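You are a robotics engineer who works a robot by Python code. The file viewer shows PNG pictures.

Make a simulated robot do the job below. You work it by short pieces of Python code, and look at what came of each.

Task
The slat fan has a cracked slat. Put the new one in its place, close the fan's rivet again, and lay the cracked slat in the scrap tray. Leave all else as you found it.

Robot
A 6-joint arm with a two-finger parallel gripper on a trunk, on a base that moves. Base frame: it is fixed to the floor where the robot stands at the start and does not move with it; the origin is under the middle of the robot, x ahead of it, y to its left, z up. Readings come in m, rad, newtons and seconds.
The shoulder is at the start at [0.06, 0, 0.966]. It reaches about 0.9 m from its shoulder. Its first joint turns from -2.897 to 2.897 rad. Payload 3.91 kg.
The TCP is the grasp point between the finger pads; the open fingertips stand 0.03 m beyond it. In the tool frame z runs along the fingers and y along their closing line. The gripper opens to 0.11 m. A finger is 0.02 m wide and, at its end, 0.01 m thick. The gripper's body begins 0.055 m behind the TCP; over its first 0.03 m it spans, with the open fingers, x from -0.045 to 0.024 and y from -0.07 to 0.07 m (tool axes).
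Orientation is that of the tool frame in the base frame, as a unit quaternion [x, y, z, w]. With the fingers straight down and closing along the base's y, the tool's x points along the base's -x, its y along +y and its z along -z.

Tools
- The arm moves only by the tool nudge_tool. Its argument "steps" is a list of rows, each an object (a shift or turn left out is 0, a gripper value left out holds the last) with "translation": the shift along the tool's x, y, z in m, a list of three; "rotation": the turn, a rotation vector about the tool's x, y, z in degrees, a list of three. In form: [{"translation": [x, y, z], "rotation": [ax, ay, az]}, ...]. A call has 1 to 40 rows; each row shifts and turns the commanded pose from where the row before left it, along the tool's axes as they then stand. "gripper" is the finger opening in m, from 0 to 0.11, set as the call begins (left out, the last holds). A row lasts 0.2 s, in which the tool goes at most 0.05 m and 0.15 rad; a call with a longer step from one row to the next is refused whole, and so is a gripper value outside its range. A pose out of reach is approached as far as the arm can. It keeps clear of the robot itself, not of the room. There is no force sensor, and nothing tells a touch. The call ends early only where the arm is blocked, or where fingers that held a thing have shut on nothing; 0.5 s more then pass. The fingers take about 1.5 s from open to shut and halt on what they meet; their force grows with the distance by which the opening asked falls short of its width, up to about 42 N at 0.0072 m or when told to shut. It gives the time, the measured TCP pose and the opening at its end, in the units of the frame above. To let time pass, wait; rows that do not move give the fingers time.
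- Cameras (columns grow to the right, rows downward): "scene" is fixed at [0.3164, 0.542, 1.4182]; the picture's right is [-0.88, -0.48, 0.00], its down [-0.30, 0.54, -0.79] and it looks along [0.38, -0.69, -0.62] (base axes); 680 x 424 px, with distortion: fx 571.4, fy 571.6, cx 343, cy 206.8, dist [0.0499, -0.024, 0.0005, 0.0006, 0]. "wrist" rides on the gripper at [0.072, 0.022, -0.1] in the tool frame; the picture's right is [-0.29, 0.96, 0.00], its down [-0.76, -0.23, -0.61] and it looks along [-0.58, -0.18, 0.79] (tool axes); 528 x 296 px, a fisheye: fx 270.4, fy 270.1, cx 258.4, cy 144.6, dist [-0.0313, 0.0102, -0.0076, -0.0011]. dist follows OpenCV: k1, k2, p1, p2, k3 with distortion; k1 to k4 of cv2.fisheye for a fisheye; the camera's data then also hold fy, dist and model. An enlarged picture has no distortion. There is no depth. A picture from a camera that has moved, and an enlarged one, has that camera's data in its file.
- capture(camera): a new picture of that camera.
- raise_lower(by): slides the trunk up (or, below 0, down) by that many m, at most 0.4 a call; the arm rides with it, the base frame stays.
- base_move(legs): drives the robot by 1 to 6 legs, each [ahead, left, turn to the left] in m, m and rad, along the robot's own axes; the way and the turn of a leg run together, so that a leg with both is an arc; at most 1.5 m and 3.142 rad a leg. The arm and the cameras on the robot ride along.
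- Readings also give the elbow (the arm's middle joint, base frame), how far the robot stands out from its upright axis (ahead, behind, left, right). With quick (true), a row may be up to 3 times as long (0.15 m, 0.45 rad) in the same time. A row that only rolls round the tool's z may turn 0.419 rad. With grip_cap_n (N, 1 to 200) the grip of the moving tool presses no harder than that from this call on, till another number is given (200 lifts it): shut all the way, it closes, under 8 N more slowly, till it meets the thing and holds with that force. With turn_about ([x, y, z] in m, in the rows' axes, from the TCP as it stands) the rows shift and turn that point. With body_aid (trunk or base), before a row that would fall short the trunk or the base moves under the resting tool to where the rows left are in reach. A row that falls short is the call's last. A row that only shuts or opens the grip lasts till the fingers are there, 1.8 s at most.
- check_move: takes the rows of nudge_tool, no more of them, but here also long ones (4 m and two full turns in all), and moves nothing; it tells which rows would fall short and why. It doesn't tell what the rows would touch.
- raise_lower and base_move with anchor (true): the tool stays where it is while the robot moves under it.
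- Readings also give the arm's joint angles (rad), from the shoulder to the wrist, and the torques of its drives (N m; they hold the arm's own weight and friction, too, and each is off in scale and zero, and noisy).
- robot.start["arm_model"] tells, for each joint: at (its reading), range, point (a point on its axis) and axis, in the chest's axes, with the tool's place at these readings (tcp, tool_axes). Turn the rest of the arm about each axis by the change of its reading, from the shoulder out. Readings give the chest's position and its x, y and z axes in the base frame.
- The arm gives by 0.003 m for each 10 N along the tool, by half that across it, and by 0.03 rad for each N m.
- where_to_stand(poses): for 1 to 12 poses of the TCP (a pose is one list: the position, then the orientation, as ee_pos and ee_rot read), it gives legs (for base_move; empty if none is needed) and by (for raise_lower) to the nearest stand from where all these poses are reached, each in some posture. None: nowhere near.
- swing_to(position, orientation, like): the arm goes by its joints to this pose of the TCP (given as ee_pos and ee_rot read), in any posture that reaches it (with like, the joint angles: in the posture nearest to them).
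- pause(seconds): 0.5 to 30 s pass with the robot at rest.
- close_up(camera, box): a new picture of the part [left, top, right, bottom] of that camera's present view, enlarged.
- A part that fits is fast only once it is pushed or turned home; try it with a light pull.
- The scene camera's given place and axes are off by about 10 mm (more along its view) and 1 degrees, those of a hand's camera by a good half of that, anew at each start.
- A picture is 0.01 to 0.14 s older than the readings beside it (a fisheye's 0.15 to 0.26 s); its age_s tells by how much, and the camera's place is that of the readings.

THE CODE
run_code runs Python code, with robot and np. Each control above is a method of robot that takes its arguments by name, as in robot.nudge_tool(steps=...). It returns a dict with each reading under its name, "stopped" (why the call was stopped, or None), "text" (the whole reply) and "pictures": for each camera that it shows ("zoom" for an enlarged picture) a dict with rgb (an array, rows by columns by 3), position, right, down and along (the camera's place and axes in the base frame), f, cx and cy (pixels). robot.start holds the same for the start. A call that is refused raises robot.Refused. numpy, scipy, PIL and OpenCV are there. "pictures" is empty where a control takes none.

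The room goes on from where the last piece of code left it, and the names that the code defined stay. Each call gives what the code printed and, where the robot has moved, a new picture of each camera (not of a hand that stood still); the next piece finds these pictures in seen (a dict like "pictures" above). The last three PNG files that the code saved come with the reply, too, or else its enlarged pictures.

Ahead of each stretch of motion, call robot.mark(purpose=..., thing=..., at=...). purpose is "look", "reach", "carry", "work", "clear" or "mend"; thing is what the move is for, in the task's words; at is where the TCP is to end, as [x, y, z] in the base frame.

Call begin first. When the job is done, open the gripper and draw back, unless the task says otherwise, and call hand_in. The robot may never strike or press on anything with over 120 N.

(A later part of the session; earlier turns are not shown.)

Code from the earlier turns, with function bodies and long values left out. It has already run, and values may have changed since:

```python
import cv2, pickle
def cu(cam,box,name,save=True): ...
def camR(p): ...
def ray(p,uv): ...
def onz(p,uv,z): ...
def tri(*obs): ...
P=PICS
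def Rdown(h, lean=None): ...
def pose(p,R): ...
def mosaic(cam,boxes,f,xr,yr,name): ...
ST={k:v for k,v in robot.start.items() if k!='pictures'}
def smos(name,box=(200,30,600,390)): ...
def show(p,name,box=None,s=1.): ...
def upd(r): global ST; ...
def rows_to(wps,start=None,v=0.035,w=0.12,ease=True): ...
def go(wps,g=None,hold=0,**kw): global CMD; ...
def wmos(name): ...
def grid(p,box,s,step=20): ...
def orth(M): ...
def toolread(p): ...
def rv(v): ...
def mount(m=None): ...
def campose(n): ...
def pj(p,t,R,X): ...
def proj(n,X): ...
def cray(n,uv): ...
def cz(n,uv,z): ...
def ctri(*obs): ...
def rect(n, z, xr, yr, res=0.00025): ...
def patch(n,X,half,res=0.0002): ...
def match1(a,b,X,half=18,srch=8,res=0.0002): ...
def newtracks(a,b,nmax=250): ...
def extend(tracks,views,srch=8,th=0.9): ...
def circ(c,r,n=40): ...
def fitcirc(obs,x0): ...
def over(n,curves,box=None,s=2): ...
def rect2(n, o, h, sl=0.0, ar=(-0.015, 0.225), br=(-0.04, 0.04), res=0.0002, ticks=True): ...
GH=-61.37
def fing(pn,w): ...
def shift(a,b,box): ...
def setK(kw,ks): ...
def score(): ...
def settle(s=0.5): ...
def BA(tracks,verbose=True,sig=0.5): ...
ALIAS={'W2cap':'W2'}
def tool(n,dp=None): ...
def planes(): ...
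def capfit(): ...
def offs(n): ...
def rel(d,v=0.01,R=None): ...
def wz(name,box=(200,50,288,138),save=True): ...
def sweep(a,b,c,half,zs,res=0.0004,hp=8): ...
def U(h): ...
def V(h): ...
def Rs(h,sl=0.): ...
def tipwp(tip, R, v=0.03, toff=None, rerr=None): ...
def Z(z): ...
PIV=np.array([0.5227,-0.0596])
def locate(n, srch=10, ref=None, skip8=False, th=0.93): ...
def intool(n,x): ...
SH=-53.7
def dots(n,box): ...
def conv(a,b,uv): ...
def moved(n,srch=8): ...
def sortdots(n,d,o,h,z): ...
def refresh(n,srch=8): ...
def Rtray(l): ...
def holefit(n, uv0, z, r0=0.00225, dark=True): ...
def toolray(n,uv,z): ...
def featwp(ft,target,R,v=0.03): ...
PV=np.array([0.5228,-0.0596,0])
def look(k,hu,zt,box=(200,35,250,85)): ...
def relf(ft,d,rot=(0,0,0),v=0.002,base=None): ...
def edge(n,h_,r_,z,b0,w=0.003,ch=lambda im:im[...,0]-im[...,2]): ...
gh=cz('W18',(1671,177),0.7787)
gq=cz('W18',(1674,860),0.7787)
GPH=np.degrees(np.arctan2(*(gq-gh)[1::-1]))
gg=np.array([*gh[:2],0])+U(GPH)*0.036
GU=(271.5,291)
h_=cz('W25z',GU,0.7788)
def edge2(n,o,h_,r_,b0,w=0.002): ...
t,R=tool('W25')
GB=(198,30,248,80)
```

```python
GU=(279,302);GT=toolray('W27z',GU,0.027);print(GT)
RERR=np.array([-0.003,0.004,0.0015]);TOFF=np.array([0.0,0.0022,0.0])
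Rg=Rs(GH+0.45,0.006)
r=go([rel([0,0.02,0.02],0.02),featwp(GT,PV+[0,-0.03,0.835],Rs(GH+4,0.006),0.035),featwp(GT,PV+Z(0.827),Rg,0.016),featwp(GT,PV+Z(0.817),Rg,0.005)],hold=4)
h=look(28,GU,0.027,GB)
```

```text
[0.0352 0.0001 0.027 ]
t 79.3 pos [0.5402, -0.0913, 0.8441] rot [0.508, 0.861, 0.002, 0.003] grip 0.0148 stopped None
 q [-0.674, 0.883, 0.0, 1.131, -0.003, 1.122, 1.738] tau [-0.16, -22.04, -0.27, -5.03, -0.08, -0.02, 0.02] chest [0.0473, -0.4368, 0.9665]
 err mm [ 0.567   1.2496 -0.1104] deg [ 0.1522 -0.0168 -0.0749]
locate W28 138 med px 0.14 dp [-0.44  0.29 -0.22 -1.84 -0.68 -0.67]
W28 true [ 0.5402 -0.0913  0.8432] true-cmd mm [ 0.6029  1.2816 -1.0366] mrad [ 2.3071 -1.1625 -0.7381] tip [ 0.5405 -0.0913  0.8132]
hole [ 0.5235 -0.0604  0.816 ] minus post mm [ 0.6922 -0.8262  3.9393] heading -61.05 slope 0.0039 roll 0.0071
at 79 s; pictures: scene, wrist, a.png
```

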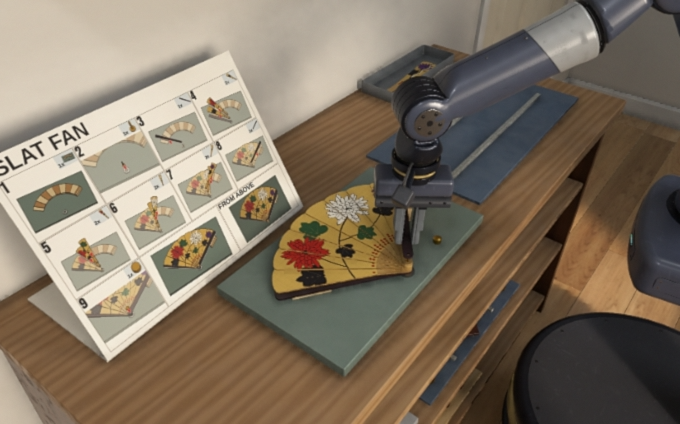

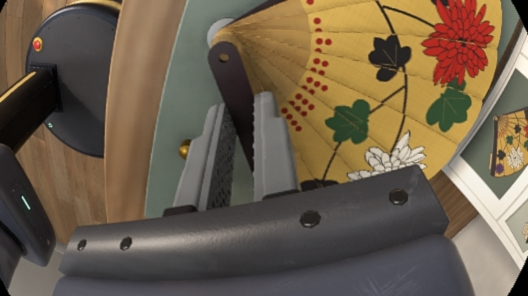

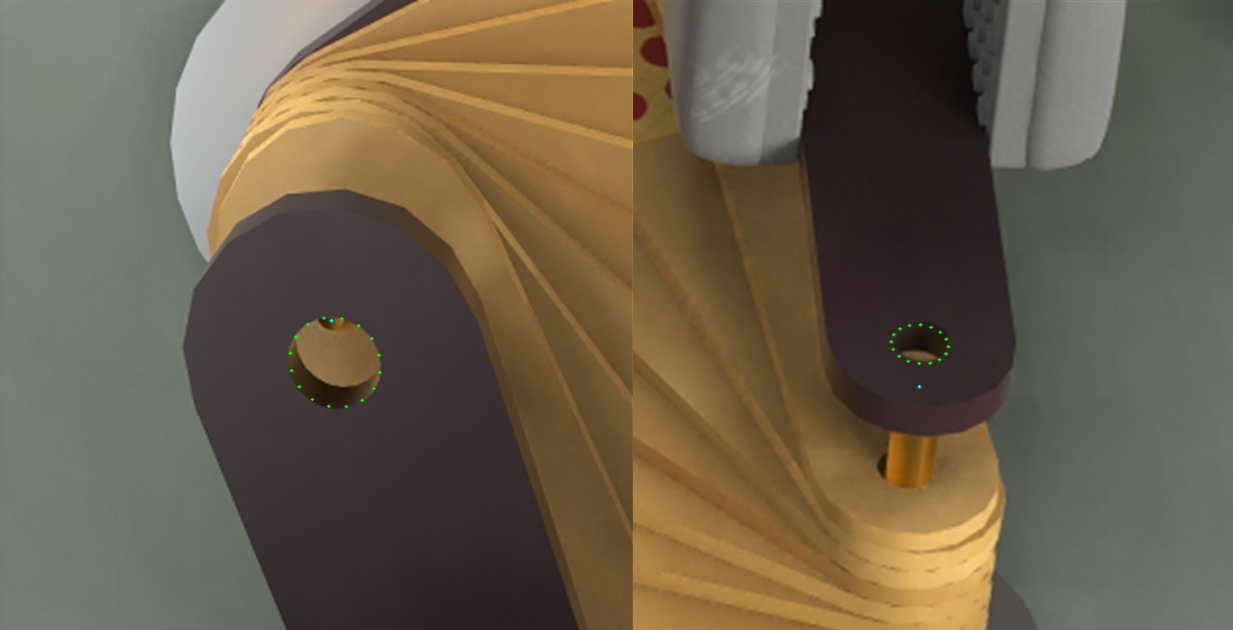

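```python
r=go([relf(GT,[-0.0007,0.0009,-0.0007],v=0.002),relf(GT,[-0.0007,0.0009,-0.003],v=0.0012)],hold=3)
h=look(29,GU,0.027,GB)
```

```text
t 80.6 pos [0.5399, -0.0895, 0.8395] rot [0.508, 0.861, 0.002, 0.003] grip 0.0148 stopped None
 q [-0.677, 0.888, 0.0, 1.131, -0.003, 1.115, 1.742] tau [0.06, -21.95, -0.18, -5.14, -0.07, -0.02, 0.02] chest [0.0473, -0.4368, 0.9665]
 err mm [ 0.967   2.1496 -1.7104] deg [ 0.1522 -0.0168 -0.0749]
locate W29 131 med px 0.14 dp [ 0.39  0.01  0.76 -1.13 -1.98 -0.37]
W29 true [ 0.5393 -0.0897  0.8401] true-cmd mm [ 0.3418  1.9621 -1.0916] mrad [ 2.2362 -0.8354 -0.5611] tip [ 0.5395 -0.0897  0.8101]
hole [ 0.5225 -0.0589  0.813 ] minus post mm [-0.2832  0.7494  0.8877] heading -61.04 slope 0.0038 roll 0.0068
at 81 s; pictures: scene, wrist, a.png
```

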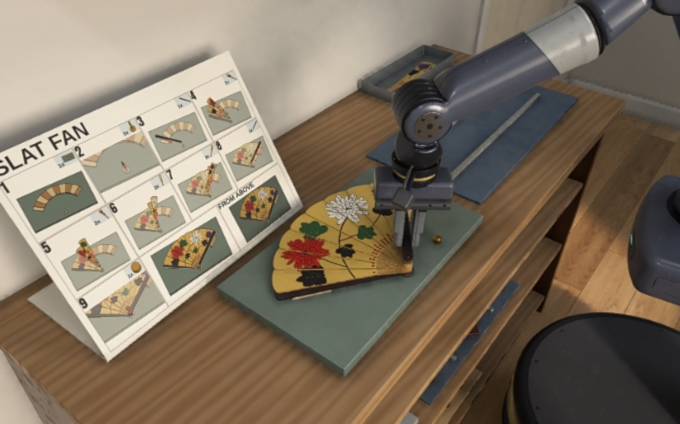

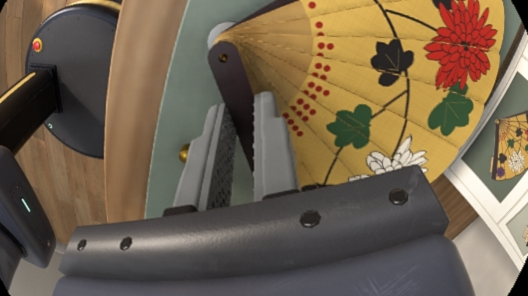

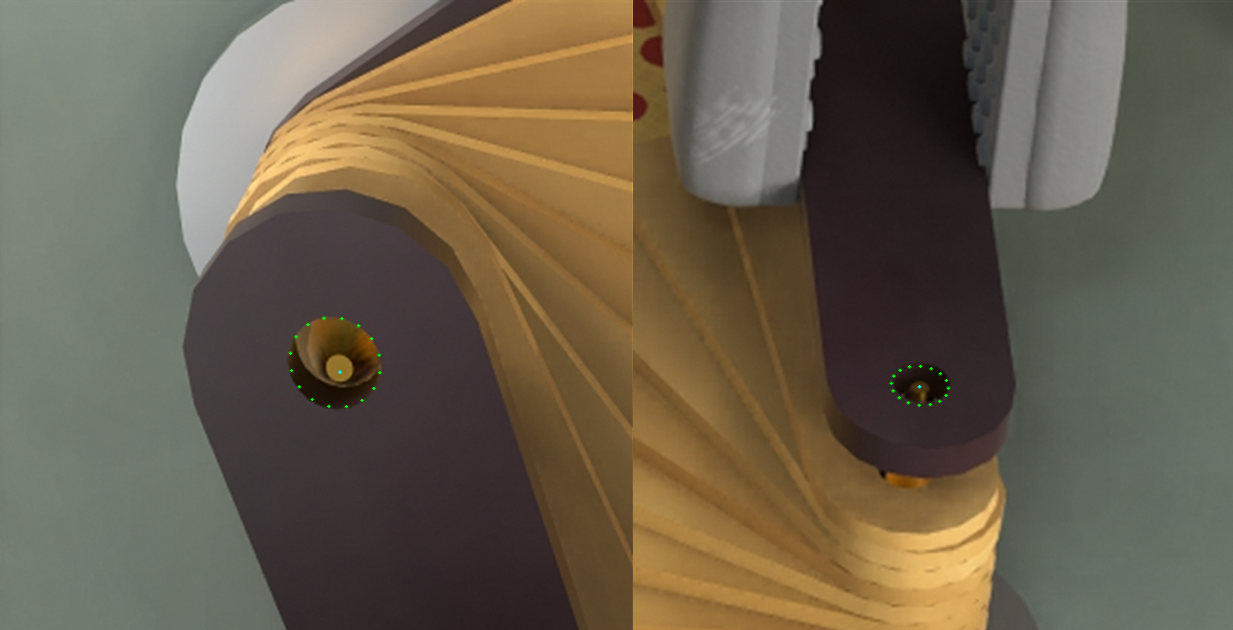

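```python
r=go([relf(GT,[0.0001,-0.0004,-0.001],v=0.0012),relf(GT,[0.0001,-0.0004,-0.0077],v=0.0015)],hold=3)
h=look(30,GU,0.027,GB)
show(np.vstack([rect2(n,PV+Z(z),GH,s_,ar=(-0.012,0.16),br=(-0.025,0.015),res=0.00014) for n,z,s_ in(('W6',0.8045,0.012),('W30',h[2],0.004))]),'b')
a=cu('scene',[375,200,455,270],'SF30')
```

```text
t 82.5 pos [0.5401, -0.0907, 0.8329] rot [0.508, 0.861, 0.002, 0.003] grip 0.0148 stopped None
 q [-0.675, 0.897, 0.0, 1.136, -0.003, 1.101, 1.74] tau [-0.05, -21.96, -0.28, -5.23, -0.08, 0.02, 0.0] chest [0.0473, -0.4368, 0.9665]
 err mm [ 1.067   1.3496 -0.6104] deg [ 0.1522 -0.0168 -0.0749]
locate W30 123 med px 0.14 dp [-0.32  0.51 -0.4  -1.74  0.16 -0.85]
W30 true [ 0.5399 -0.0906  0.833 ] true-cmd mm [ 0.8618  1.4065 -0.4653] mrad [ 2.4925 -0.9327 -0.6072] tip [ 0.5401 -0.0906  0.803 ]
hole [ 0.5231 -0.0598  0.8059] minus post mm [ 0.3409 -0.1985 -6.1798] heading -61.04 slope 0.0036 roll 0.007
at 83 s; pictures: scene, wrist, a.png, b.png, SF30.png
```

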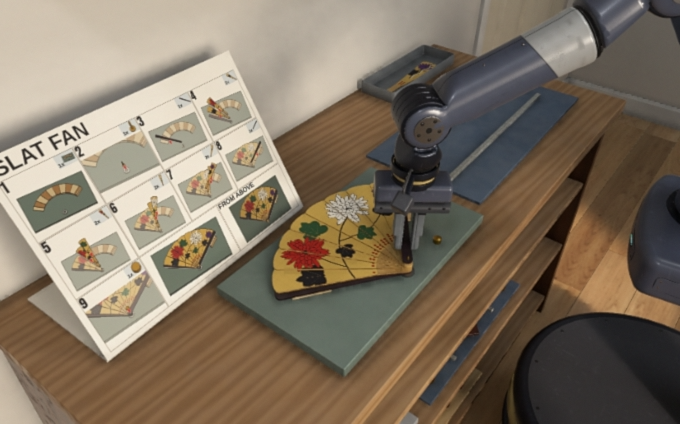

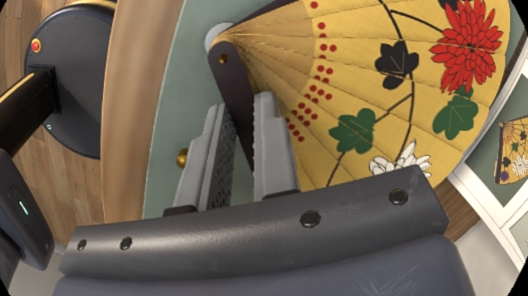

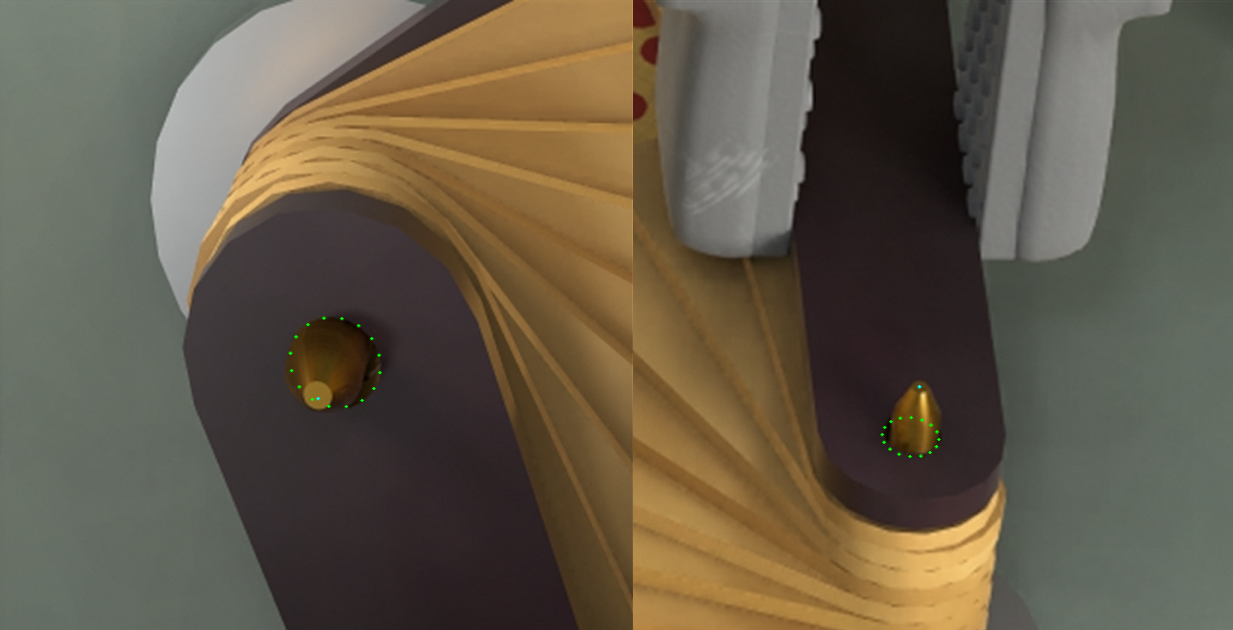

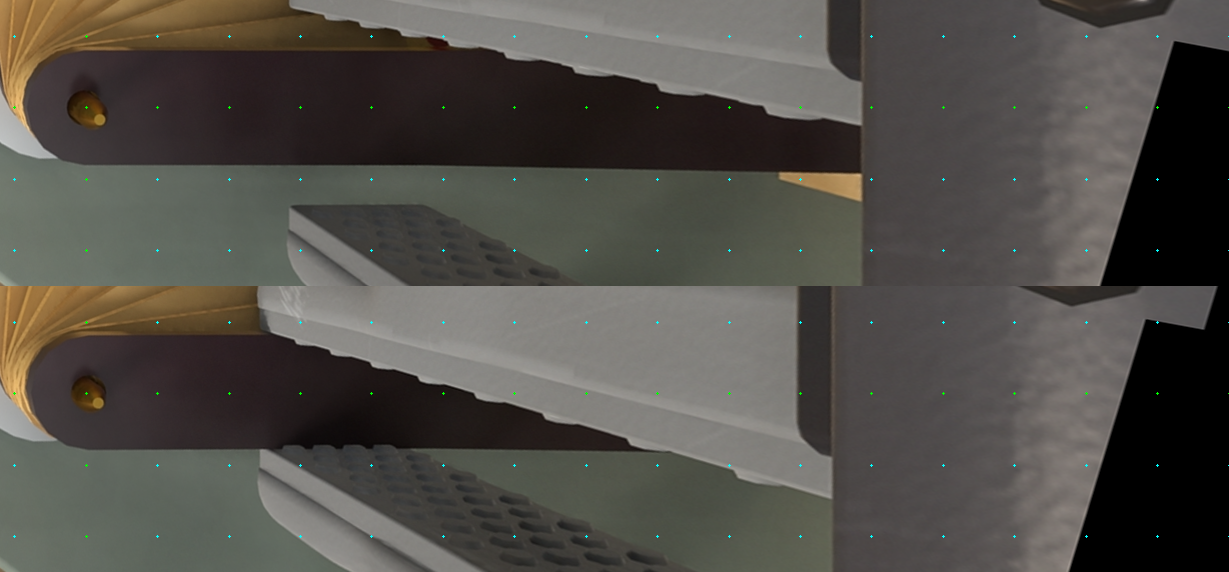

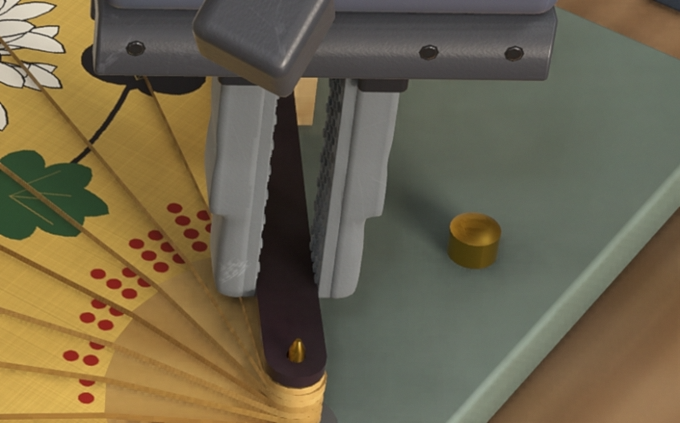

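```python
robot.mark(purpose='clear',thing="the top guard",at=list(PV+U(GH)*0.036+Z(0.85)))
r=go([],g=0.021,hold=1)
ct,cb=capfit()
cp=cz('SF14z',(608,170),0.7888);print(cp)
cp0=np.array([*cp[:2],0])
robot.mark(purpose='reach',thing="the rivet cap",at=list(cp0+Z(0.8115)))
RERR=np.array([0.0,0.0,0.0]);TOFF=np.array([0.0,0.0012,0.0])
r=go([rel([0,0,0.005],0.005),rel([-0.002,-0.003,0.016],0.012),tipwp(cp0+[0.003,0.006,0.812],Rs(-61),0.025),tipwp(cp0+Z(0.792),Rs(-61),0.01)],g=0.027,hold=4)
m=wmos('W31');wz('W31z',(215,75,275,135));ALIAS['W31z']='W31';a=cu('scene',[415,218,471,253],'SF31z')
smos('S5',(265,160,450,305));refresh('S5');locate('W31',skip8=True)
show(np.vstack([rect2(n,PV+Z(0.8045),GH,0.012) for n in('S0','S5')]),'b')
```

```text
t 83.1 pos [0.5398, -0.0902, 0.833] rot [0.507, 0.862, 0.0, 0.006] grip 0.0209 stopped None
 q [-0.679, 0.899, 0.0, 1.133, -0.012, 1.105, 1.749] tau [0.01, -21.97, -0.12, -5.02, -0.12, -0.07, 0.02] chest [0.0473, -0.4368, 0.9665]
 err mm [ 0.767   1.8496 -0.5104] deg [-0.2203 -0.1963  0.081 ]
[ 0.5228 -0.0595  0.8148  0.0071] [-0.17  0.01  0.06 -0.09 -0.01  0.19 -0.09  0.02 -0.03  0.01 -0.04  0.16]
[ 0.5225 -0.0595  0.8065  0.0072] [-0.05 -0.05  0.14 -0.09  0.03  0.03 -0.02]
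[ 0.5065 -0.1473  0.7888]
t 85.6 pos [0.508, -0.1466, 0.8224] rot [0.508, 0.862, -0.004, 0.0] grip 0.0268 stopped None
 q [-0.628, 0.787, 0.0, 1.391, -0.002, 0.969, 1.693] tau [-0.09, -19.7, -0.19, -4.59, -0.03, 0.01, 0.01] chest [0.0472, -0.4369, 0.9665]
 err mm [1.5168 1.9331 0.4   ] deg [-0.3947  0.2325 -0.024 ]
slat 1 11 dz at pivot mm -0.27 dslope 0.0022 turn deg 0.0
slat 2 14 dz at pivot mm -0.15 dslope 0.0001 turn deg -0.03
slat 3 54 dz at pivot mm -0.1 dslope 0.0001 turn deg -0.02
slat 4 22 dz at pivot mm -0.15 dslope 0.0004 turn deg -0.02
slat 5 23 dz at pivot mm -0.16 dslope 0.0008 turn deg -0.0
slat 6 68 dz at pivot mm -0.15 dslope 0.0008 turn deg 0.0
slat 7 26 dz at pivot mm -0.07 dslope 0.0001 turn deg 0.01
slat 8 10 dz at pivot mm 0.16 dslope 0.0007 turn deg 0.12
locate W31 104 med px 0.13 dp [-0.84 -0.07 -0.65 -2.15  0.04 -0.31]
W31 true [ 0.5069 -0.1462  0.8219] true-cmd mm [ 0.4007  2.2913 -0.114 ] mrad [-7.4967  1.4508 -0.8394] tip [ 0.5068 -0.1465  0.7919]
at 86 s; pictures: scene, wrist, W31z.png, SF31z.png, b.png
```

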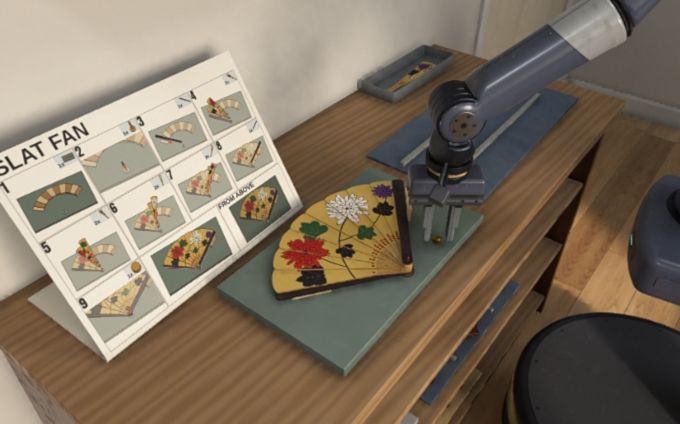

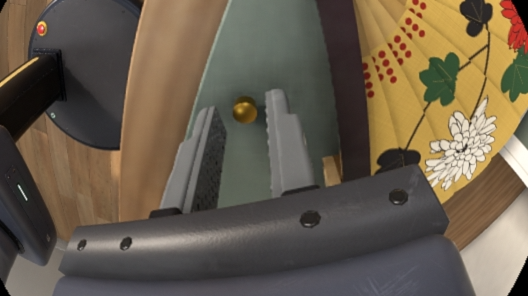

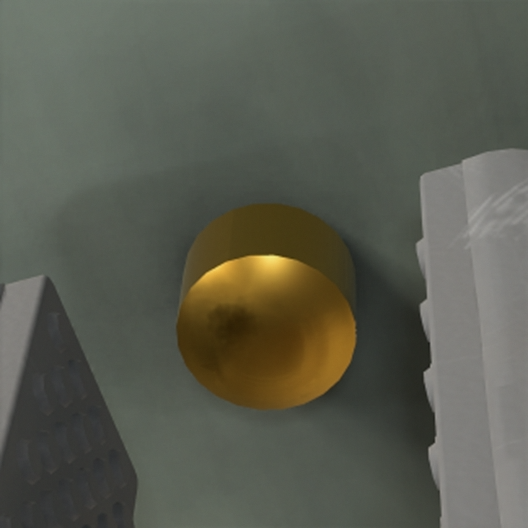

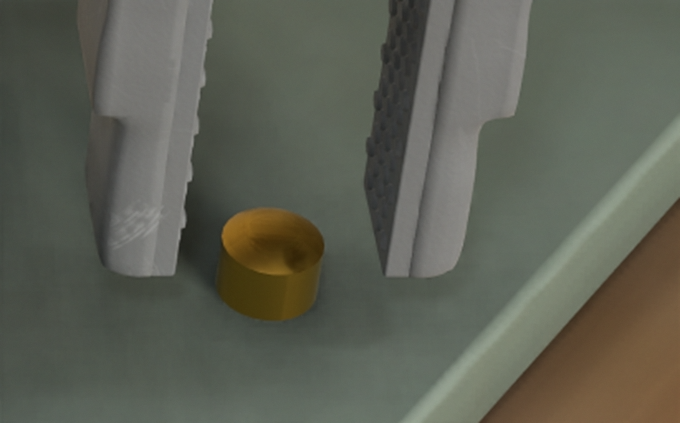

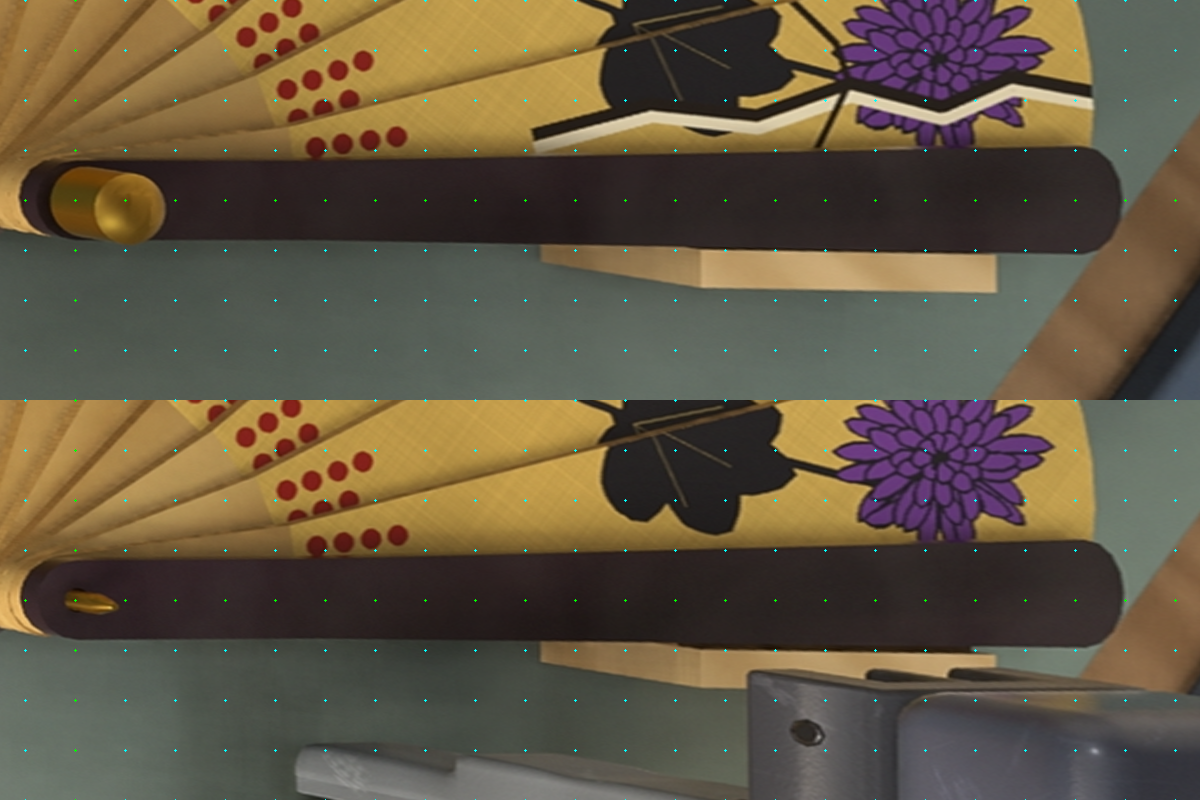

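```python
c1,f=fitcirc({'W31z':[(177,331),(356.5,333),(267,255),(266,409.5)],'SF31z':[(221.5,241),(325,241),(273,207.5),(273,275)]},[*cp,0.0071]);print(c1,f,intool('W31',c1[:3])*1000)
c2,f=fitcirc({'W31z':[(268,204),(200,231),(335,228)],'SF31z':[(218,285),(320,288),(269,320.5)]},[cp[0],cp[1],0.78,0.0071]);print(c2,f)
t,R=tool('W31');tip=t+R@[0,0,0.03]
d=np.array([c1[0],c1[1],c1[2]-0.0083+0.0013])-tip;print(d)
assert np.linalg.norm(d[:2])<0.004 and -0.013<d[2]<-0.008
TIP=np.array([0,0,0.03])
r=go([relf(TIP,[d[0],d[1],d[2]/2],[0.005,-0.001,0],0.006),relf(TIP,d,[0.005,-0.001,0],0.003)],hold=1)
r=go([],g=0.0,hold=2,grip_cap_n=200)
CB=(215,85,275,145)
wz('W32z',CB,False)
if 0.011<ST['grip_width']<0.015:
    robot.mark(purpose='carry',thing="the rivet cap, onto the post",at=list(PV+Z(0.838)))
    RERR=np.array([-0.003,0.001,0.0]);TOFF=np.array([0.0003,0.0018,-0.0003])
    r=go([rel([0,0,0.012],0.012),rel([0.001,0.012,0.042],0.018),tipwp(PV+[-0.002,-0.012,0.828],Rs(-61),0.025),tipwp(PV+Z(0.823),Rs(-61),0.014),tipwp(PV+Z(0.8165),Rs(-61),0.004)],hold=4)
    m=wmos('W33');locate('W33',skip8=True);wz('W33z',CB);ALIAS['W33z']='W33';a=cu('scene',[380,235,436,270],'SF33z')
```

```text
[ 0.5069 -0.149   0.7877  0.007 ] [-0.1   0.03 -0.02 -0.07  0.02  0.16 -0.01 -0.01] [-2.1646 -1.1529 34.1963]
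[ 0.5066 -0.1489  0.7796  0.0071] [-0.07 -0.15  0.34 -0.27  0.1   0.04]
[ 0.     -0.0025 -0.0112]
t 86.9 pos [0.5064, -0.1497, 0.8107] rot [0.508, 0.861, 0.002, -0.002] grip 0.0268 stopped None
 q [-0.62, 0.801, 0.0, 1.41, 0.007, 0.927, 1.681] tau [0.12, -19.17, -0.11, -3.98, 0.02, -0.09, -0.02] chest [0.0473, -0.4369, 0.9665]
 err mm [-0.0861  1.4667 -0.1218] deg [ 0.0274  0.1387 -0.0818]
t 87.9 pos [0.5061, -0.1492, 0.8107] rot [0.508, 0.861, 0.001, -0.002] grip 0.0129 stopped None
 q [-0.621, 0.801, 0.0, 1.408, 0.005, 0.929, 1.682] tau [0.01, -19.63, -0.15, -4.33, -0.01, -0.01, 0.0] chest [0.0472, -0.4369, 0.9665]
 err mm [-0.3861  1.9667 -0.1218] deg [-0.0713  0.1969 -0.0817]
t 90.6 pos [0.5235, -0.0592, 0.8468] rot [0.508, 0.861, 0.001, -0.002] grip 0.0129 stopped None
 q [-0.733, 0.899, 0.0, 1.087, 0.005, 1.152, 1.796] tau [-0.08, -22.41, -0.24, -4.99, -0.05, -0.02, 0.01] chest [0.0473, -0.4367, 0.9665]
 err mm [1.03   2.29   0.0001] deg [ 0.0433  0.1968 -0.0819]
locate W33 125 med px 0.15 dp [ 0.27 -0.1  -0.49  0.81 -0.93  0.69]
W33 true [ 0.5233 -0.0596  0.8464] true-cmd mm [ 0.8671  1.9244 -0.4487] mrad [ 0.5962  1.1795 -0.2386] tip [ 0.5233 -0.0595  0.8164]
at 91 s; pictures: scene, wrist, W33z.png, SF33z.png
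```

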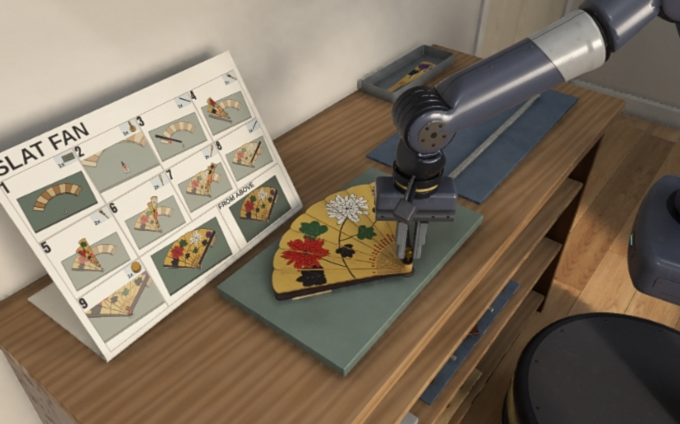

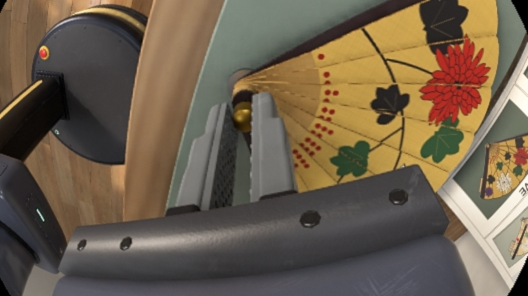

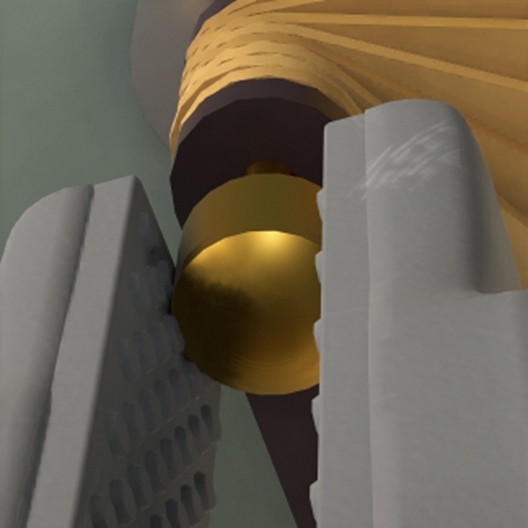

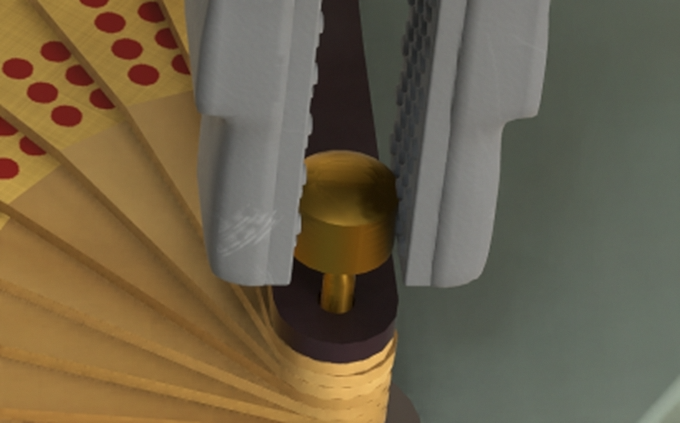

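```python
c1,f=fitcirc({'W33z':[(172,312),(268,230.5),(270,394.5),(200,256),(205,371),(318,245),(316,385)],'SF33z':[(348,150),(348,226),(303,166),(392,166),(303,209),(390,211)]},[*PIV,0.823,0.0071]);print(c1,f,intool('W33',c1[:3])*1000)
c2,f=fitcirc({'W33z':[(270,173),(200,202),(318,187)],'SF33z':[(344,274),(298,257),(390,260)]},[*PIV,0.815,0.0071]);print(c2,f)
print('offset from where the cap sat, mm',(c1[:3]-ct[:3])*1000,(c2[:3]-cb[:3])*1000)
CT=intool('W33',c1[:3])
def capview(n,s):
    t,R=tool(n);c=t+R@CT;cs=[circ(c,0.00705,24),circ(c-Z(0.0083),0.00705,24)]
    print('cap top',c,'minus home mm',(c-ct[:3])*1000)
    show(np.hstack([over(n+'z',cs,[120,100,420,420],2)[:630],over(s,cs,[220,110,470,380],2.4)[:630]]),'a');return c
c=capview('W33','SF33z')
```

```text
[ 0.5233 -0.0598  0.8238  0.0069] [-0.18  0.19 -0.   -0.19 -0.3   0.19  0.16  0.14  0.14 -0.56  0.58  0.04 -0.19] [-0.2671 -0.1527 22.5509]
[ 0.5234 -0.0601  0.8156  0.0074] [ 0.18 -0.25  0.09 -0.   -0.17  0.15]
offset from where the cap sat, mm [ 0.511  -0.3278  9.0355] [ 0.8083 -0.5042  9.1469]
cap top [ 0.5233 -0.0598  0.8238] minus home mm [ 0.511  -0.3278  9.0355]
at 91 s; pictures: a.png
```

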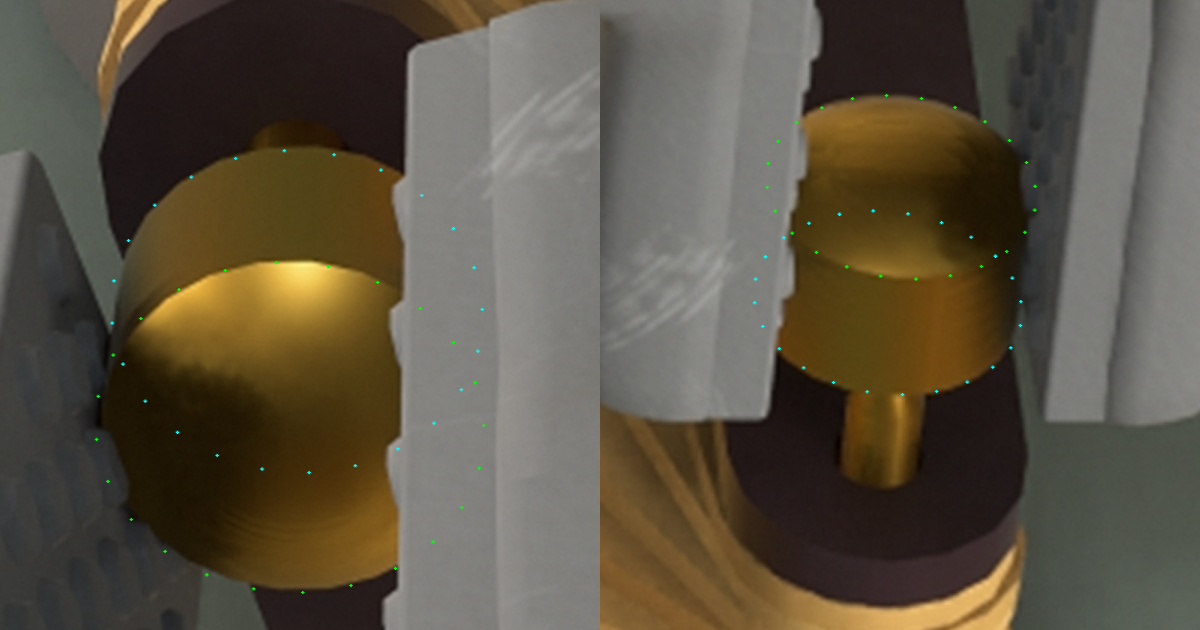

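```python
robot.mark(purpose='work',thing="press the rivet cap home",at=list(PV+Z(0.8374)))
r=go([rel([-0.0004,0.00025,-0.002],0.002),rel([-0.0004,0.00025,-0.0095],0.0013)],hold=3)
def capcheck(k):
    n='W%d'%k;wmos(n);locate(n,skip8=True);wz(n+'z',CB,False);ALIAS[n+'z']=n;cu('scene',[380,235,436,270],'SF%dz'%k,False);return capview(n,'SF%dz'%k)
c=capcheck(34)
show(over('SF34z',[circ(ct[:3],0.0071,24),circ(cb[:3],0.0072,24)],[220,150,470,400],3),'b')
```

```text
t 92.9 pos [0.5225, -0.0596, 0.8379] rot [0.508, 0.861, 0.001, -0.001] grip 0.0129 stopped None
 q [-0.735, 0.911, 0.0, 1.094, 0.003, 1.133, 1.798] tau [-0.32, -19.6, -0.28, -4.16, 0.13, -0.11, 0.0] chest [0.0471, -0.4369, 0.9666]
 err mm [0.43   1.64   0.6001] deg [-0.0149  0.098  -0.0821]
locate W34 124 med px 0.17 dp [-0.02  0.35  0.48 -0.1  -1.33  0.23]
W34 true [ 0.5229 -0.0594  0.8383] true-cmd mm [0.8081 1.8239 0.9912] mrad [ 0.6977 -0.5061 -0.3359] tip [ 0.5229 -0.0593  0.8083]
cap top [ 0.5229 -0.0596  0.8157] minus home mm [ 0.09   -0.176   0.9754]
at 93 s; pictures: scene, wrist, a.png, b.png
```

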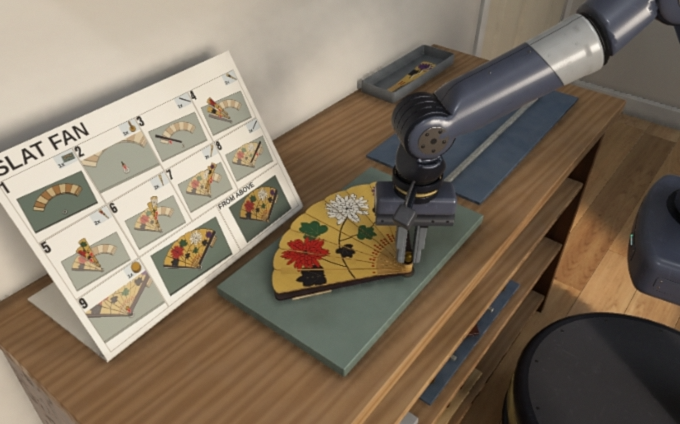

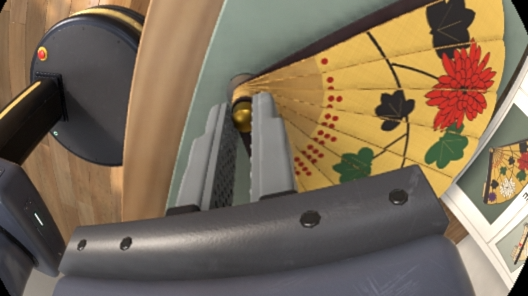

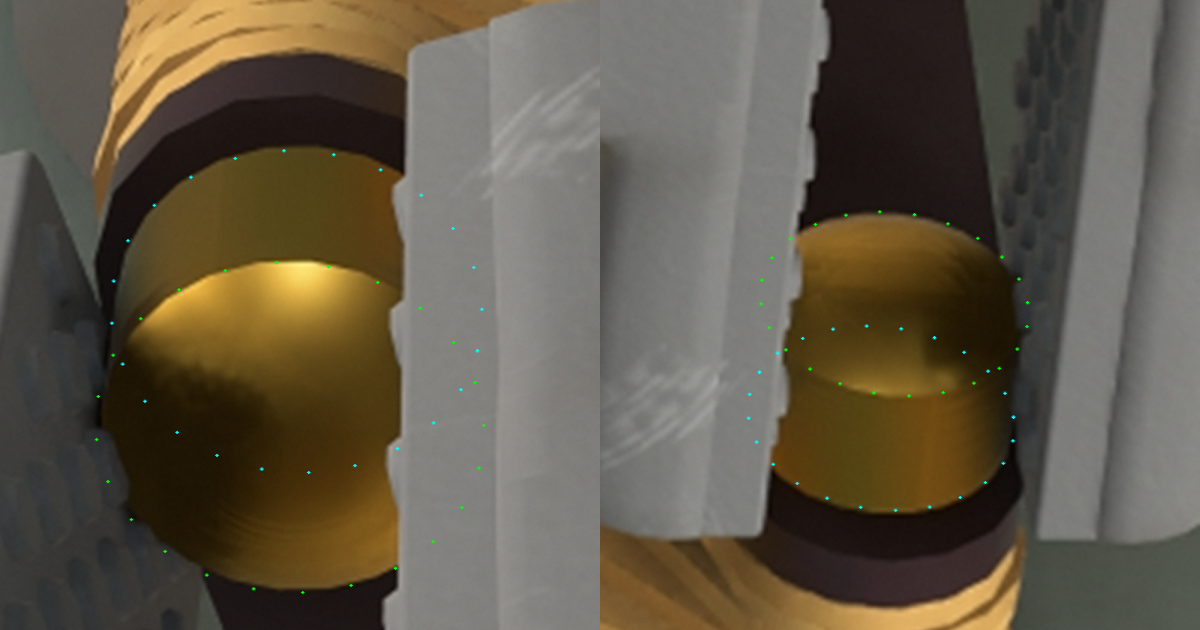

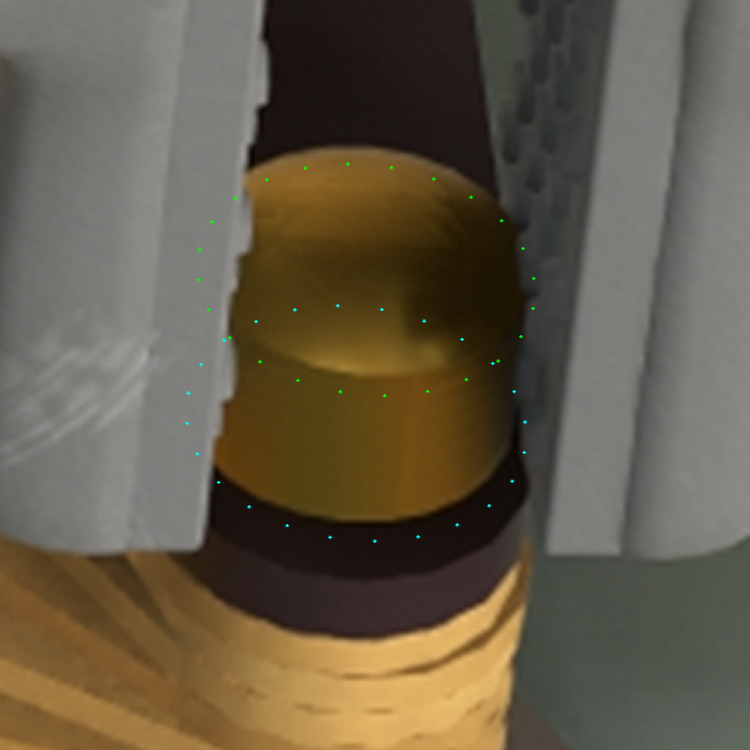

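```python
r=go([rel([0,0,-0.0035],0.001)],hold=3)
c=capcheck(35)
show(over('SF35z',[circ(ct[:3],0.0071,24),circ(cb[:3],0.0072,24)],[220,150,470,400],3),'b')
```

```text
t 94.4 pos [0.5233, -0.0588, 0.8384] rot [0.507, 0.862, 0.002, -0.002] grip 0.0129 stopped None
 q [-0.735, 0.913, 0.0, 1.093, 0.005, 1.133, 1.796] tau [0.27, -16.88, -0.11, -3.48, -0.17, -0.52, 0.01] chest [0.0468, -0.437, 0.9666]
 err mm [1.23   2.44   4.6001] deg [0.1419 0.1383 0.075 ]
locate W35 123 med px 0.16 dp [-0.38 -0.38 -1.28  0.52 -0.95  0.5 ]
W35 true [ 0.5228 -0.0595  0.8372] true-cmd mm [0.6907 1.7881 3.4243] mrad [ 1.1888  1.0848 -0.1341] tip [ 0.5228 -0.0593  0.8072]
cap top [ 0.5228 -0.0597  0.8147] minus home mm [-0.0633 -0.2007 -0.0916]
at 94 s; pictures: scene, wrist, a.png, b.png
```

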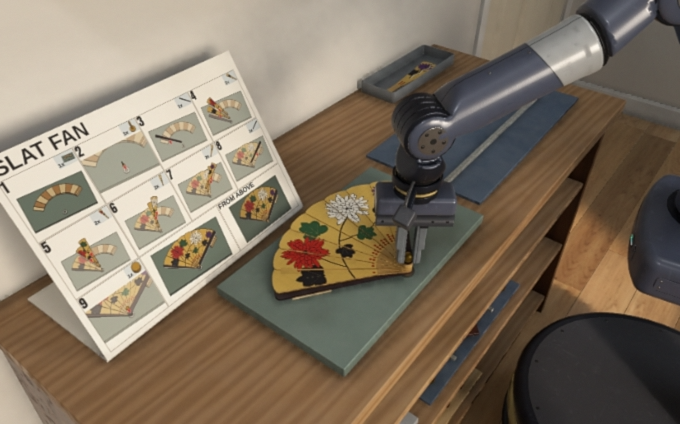

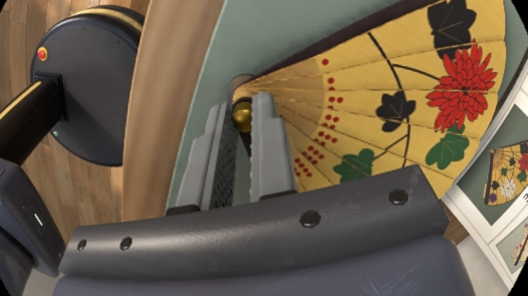

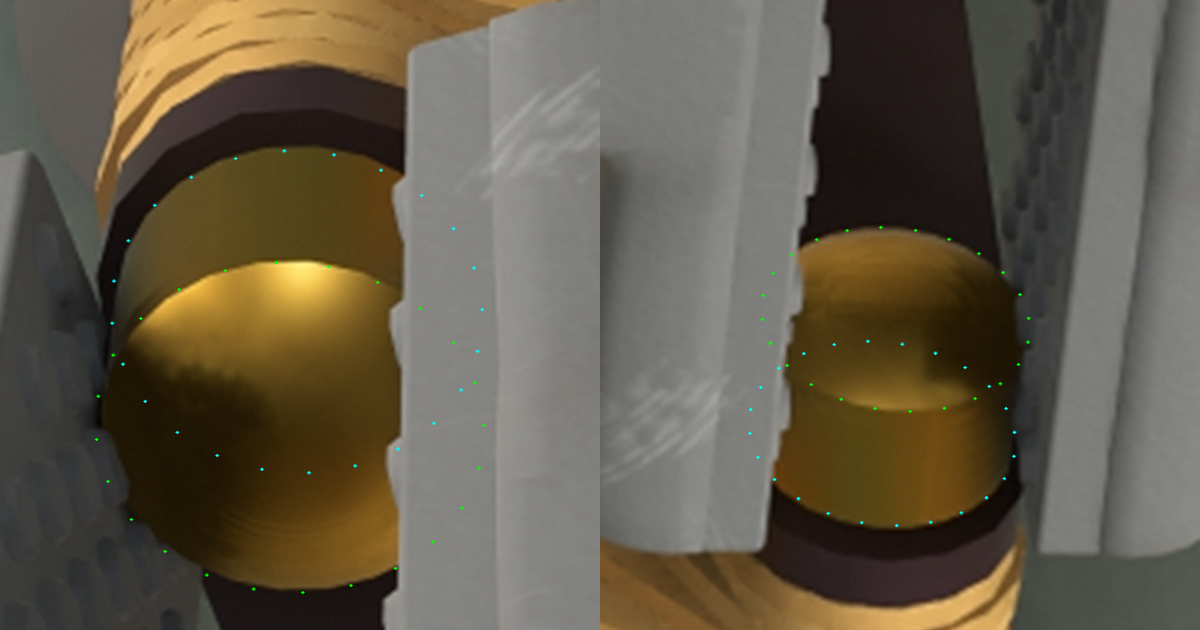

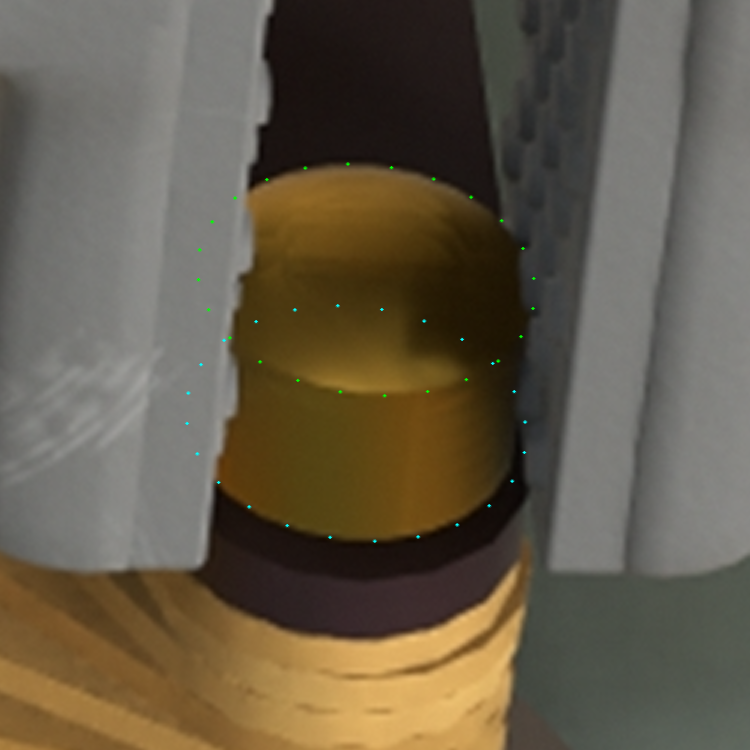

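```python
robot.mark(purpose='work',thing="check the rivet cap with a light pull",at=list(PV+Z(0.8375)))
r=go([rel([0,0,0.0046],0.0012)],hold=3)
c=capcheck(36)
show(over('SF36z',[circ(ct[:3],0.0071,24),circ(cb[:3],0.0072,24)],[220,150,470,400],3),'b')
```

```text
t 95.9 pos [0.5231, -0.0587, 0.8384] rot [0.508, 0.861, 0.001, -0.002] grip 0.0129 stopped None
 q [-0.737, 0.911, 0.0, 1.096, 0.003, 1.133, 1.798] tau [-0.46, -22.36, -0.22, -5.21, 0.19, -0.08, 0.03] chest [0.0474, -0.4367, 0.9665]
 err mm [1.03   2.54   0.0001] deg [ 0.0433  0.1968 -0.0819]
locate W36 123 med px 0.16 dp [-0.33 -0.38 -1.28  0.57 -0.93  0.49]
W36 true [ 0.5226 -0.0594  0.8372] true-cmd mm [ 0.558   1.8608 -1.1583] mrad [-0.2917  0.5254 -0.319 ] tip [ 0.5226 -0.0593  0.8072]
cap top [ 0.5226 -0.0596  0.8147] minus home mm [-0.1834 -0.1614 -0.074 ]
at 96 s; pictures: scene, wrist, a.png, b.png
```

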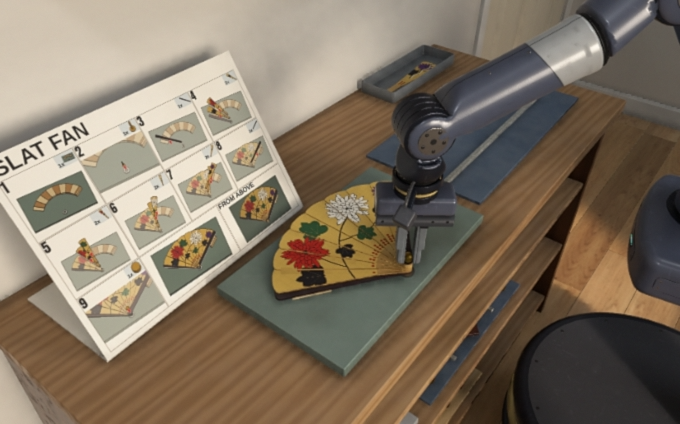

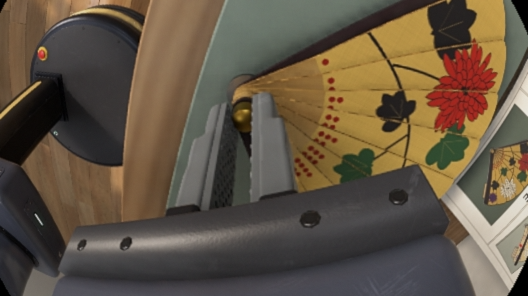

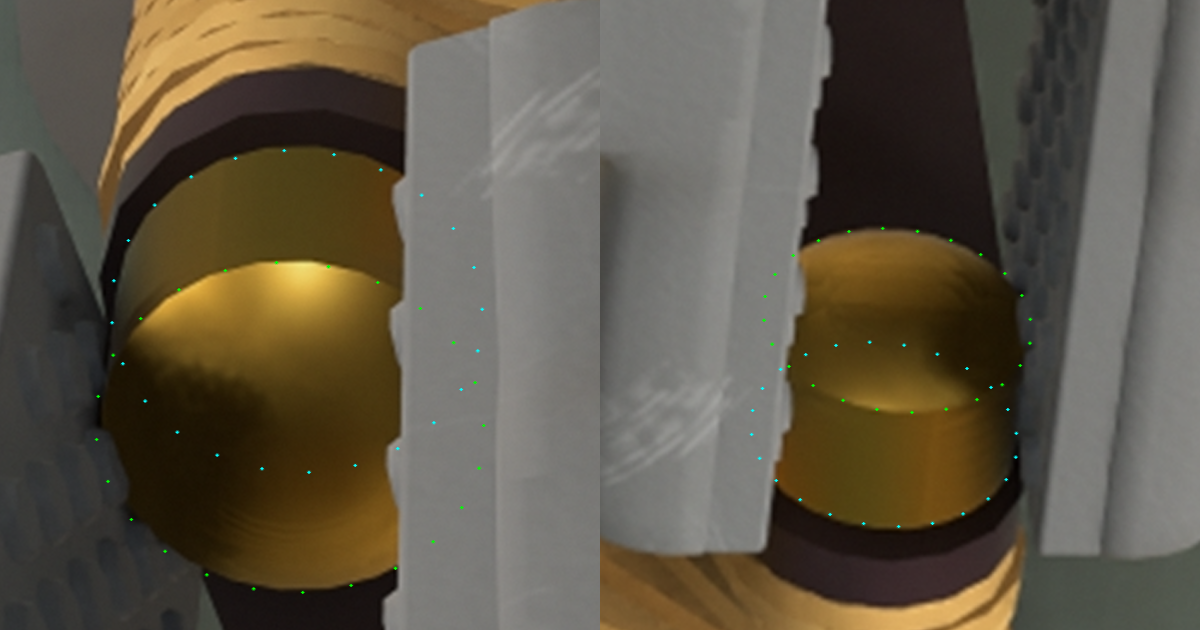

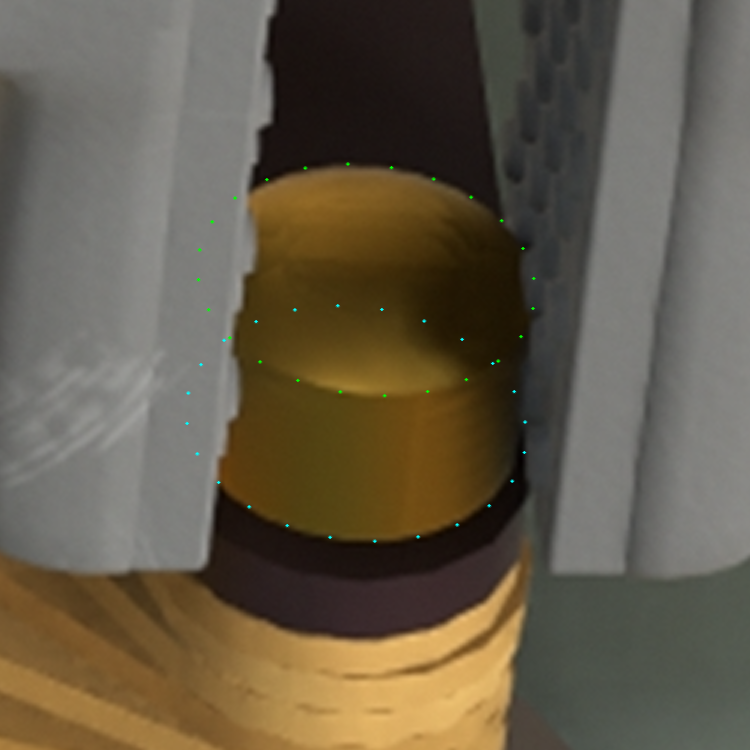

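```python
r=go([rel([0,0,0.001],0.001)],hold=3)
c=capcheck(37)
show(over('SF37z',[circ(ct[:3],0.0071,24),circ(cb[:3],0.0072,24)],[220,150,470,400],3),'b')
```

```text
t 96.8 pos [0.5232, -0.0587, 0.8384] rot [0.508, 0.861, 0.001, -0.002] grip 0.0129 stopped None
 q [-0.735, 0.911, 0.0, 1.094, 0.005, 1.133, 1.798] tau [-0.48, -24.93, -0.13, -6.14, -0.11, -0.33, 0.06] chest [0.0473, -0.4366, 0.9665]
 err mm [ 1.13    2.54   -0.9999] deg [ 0.0433  0.1968 -0.0819]
locate W37 123 med px 0.16 dp [-0.2  -0.44 -1.28  0.61  1.62  0.9 ]
W37 true [ 0.5229 -0.0594  0.8372] true-cmd mm [ 0.8399  1.8082 -2.1706] mrad [-0.1064  4.0645 -0.0338] tip [ 0.5228 -0.0593  0.8072]
cap top [ 0.5228 -0.0597  0.8147] minus home mm [ 0.0188 -0.2099 -0.0861]
at 97 s; pictures: scene, wrist, a.png, b.png
```

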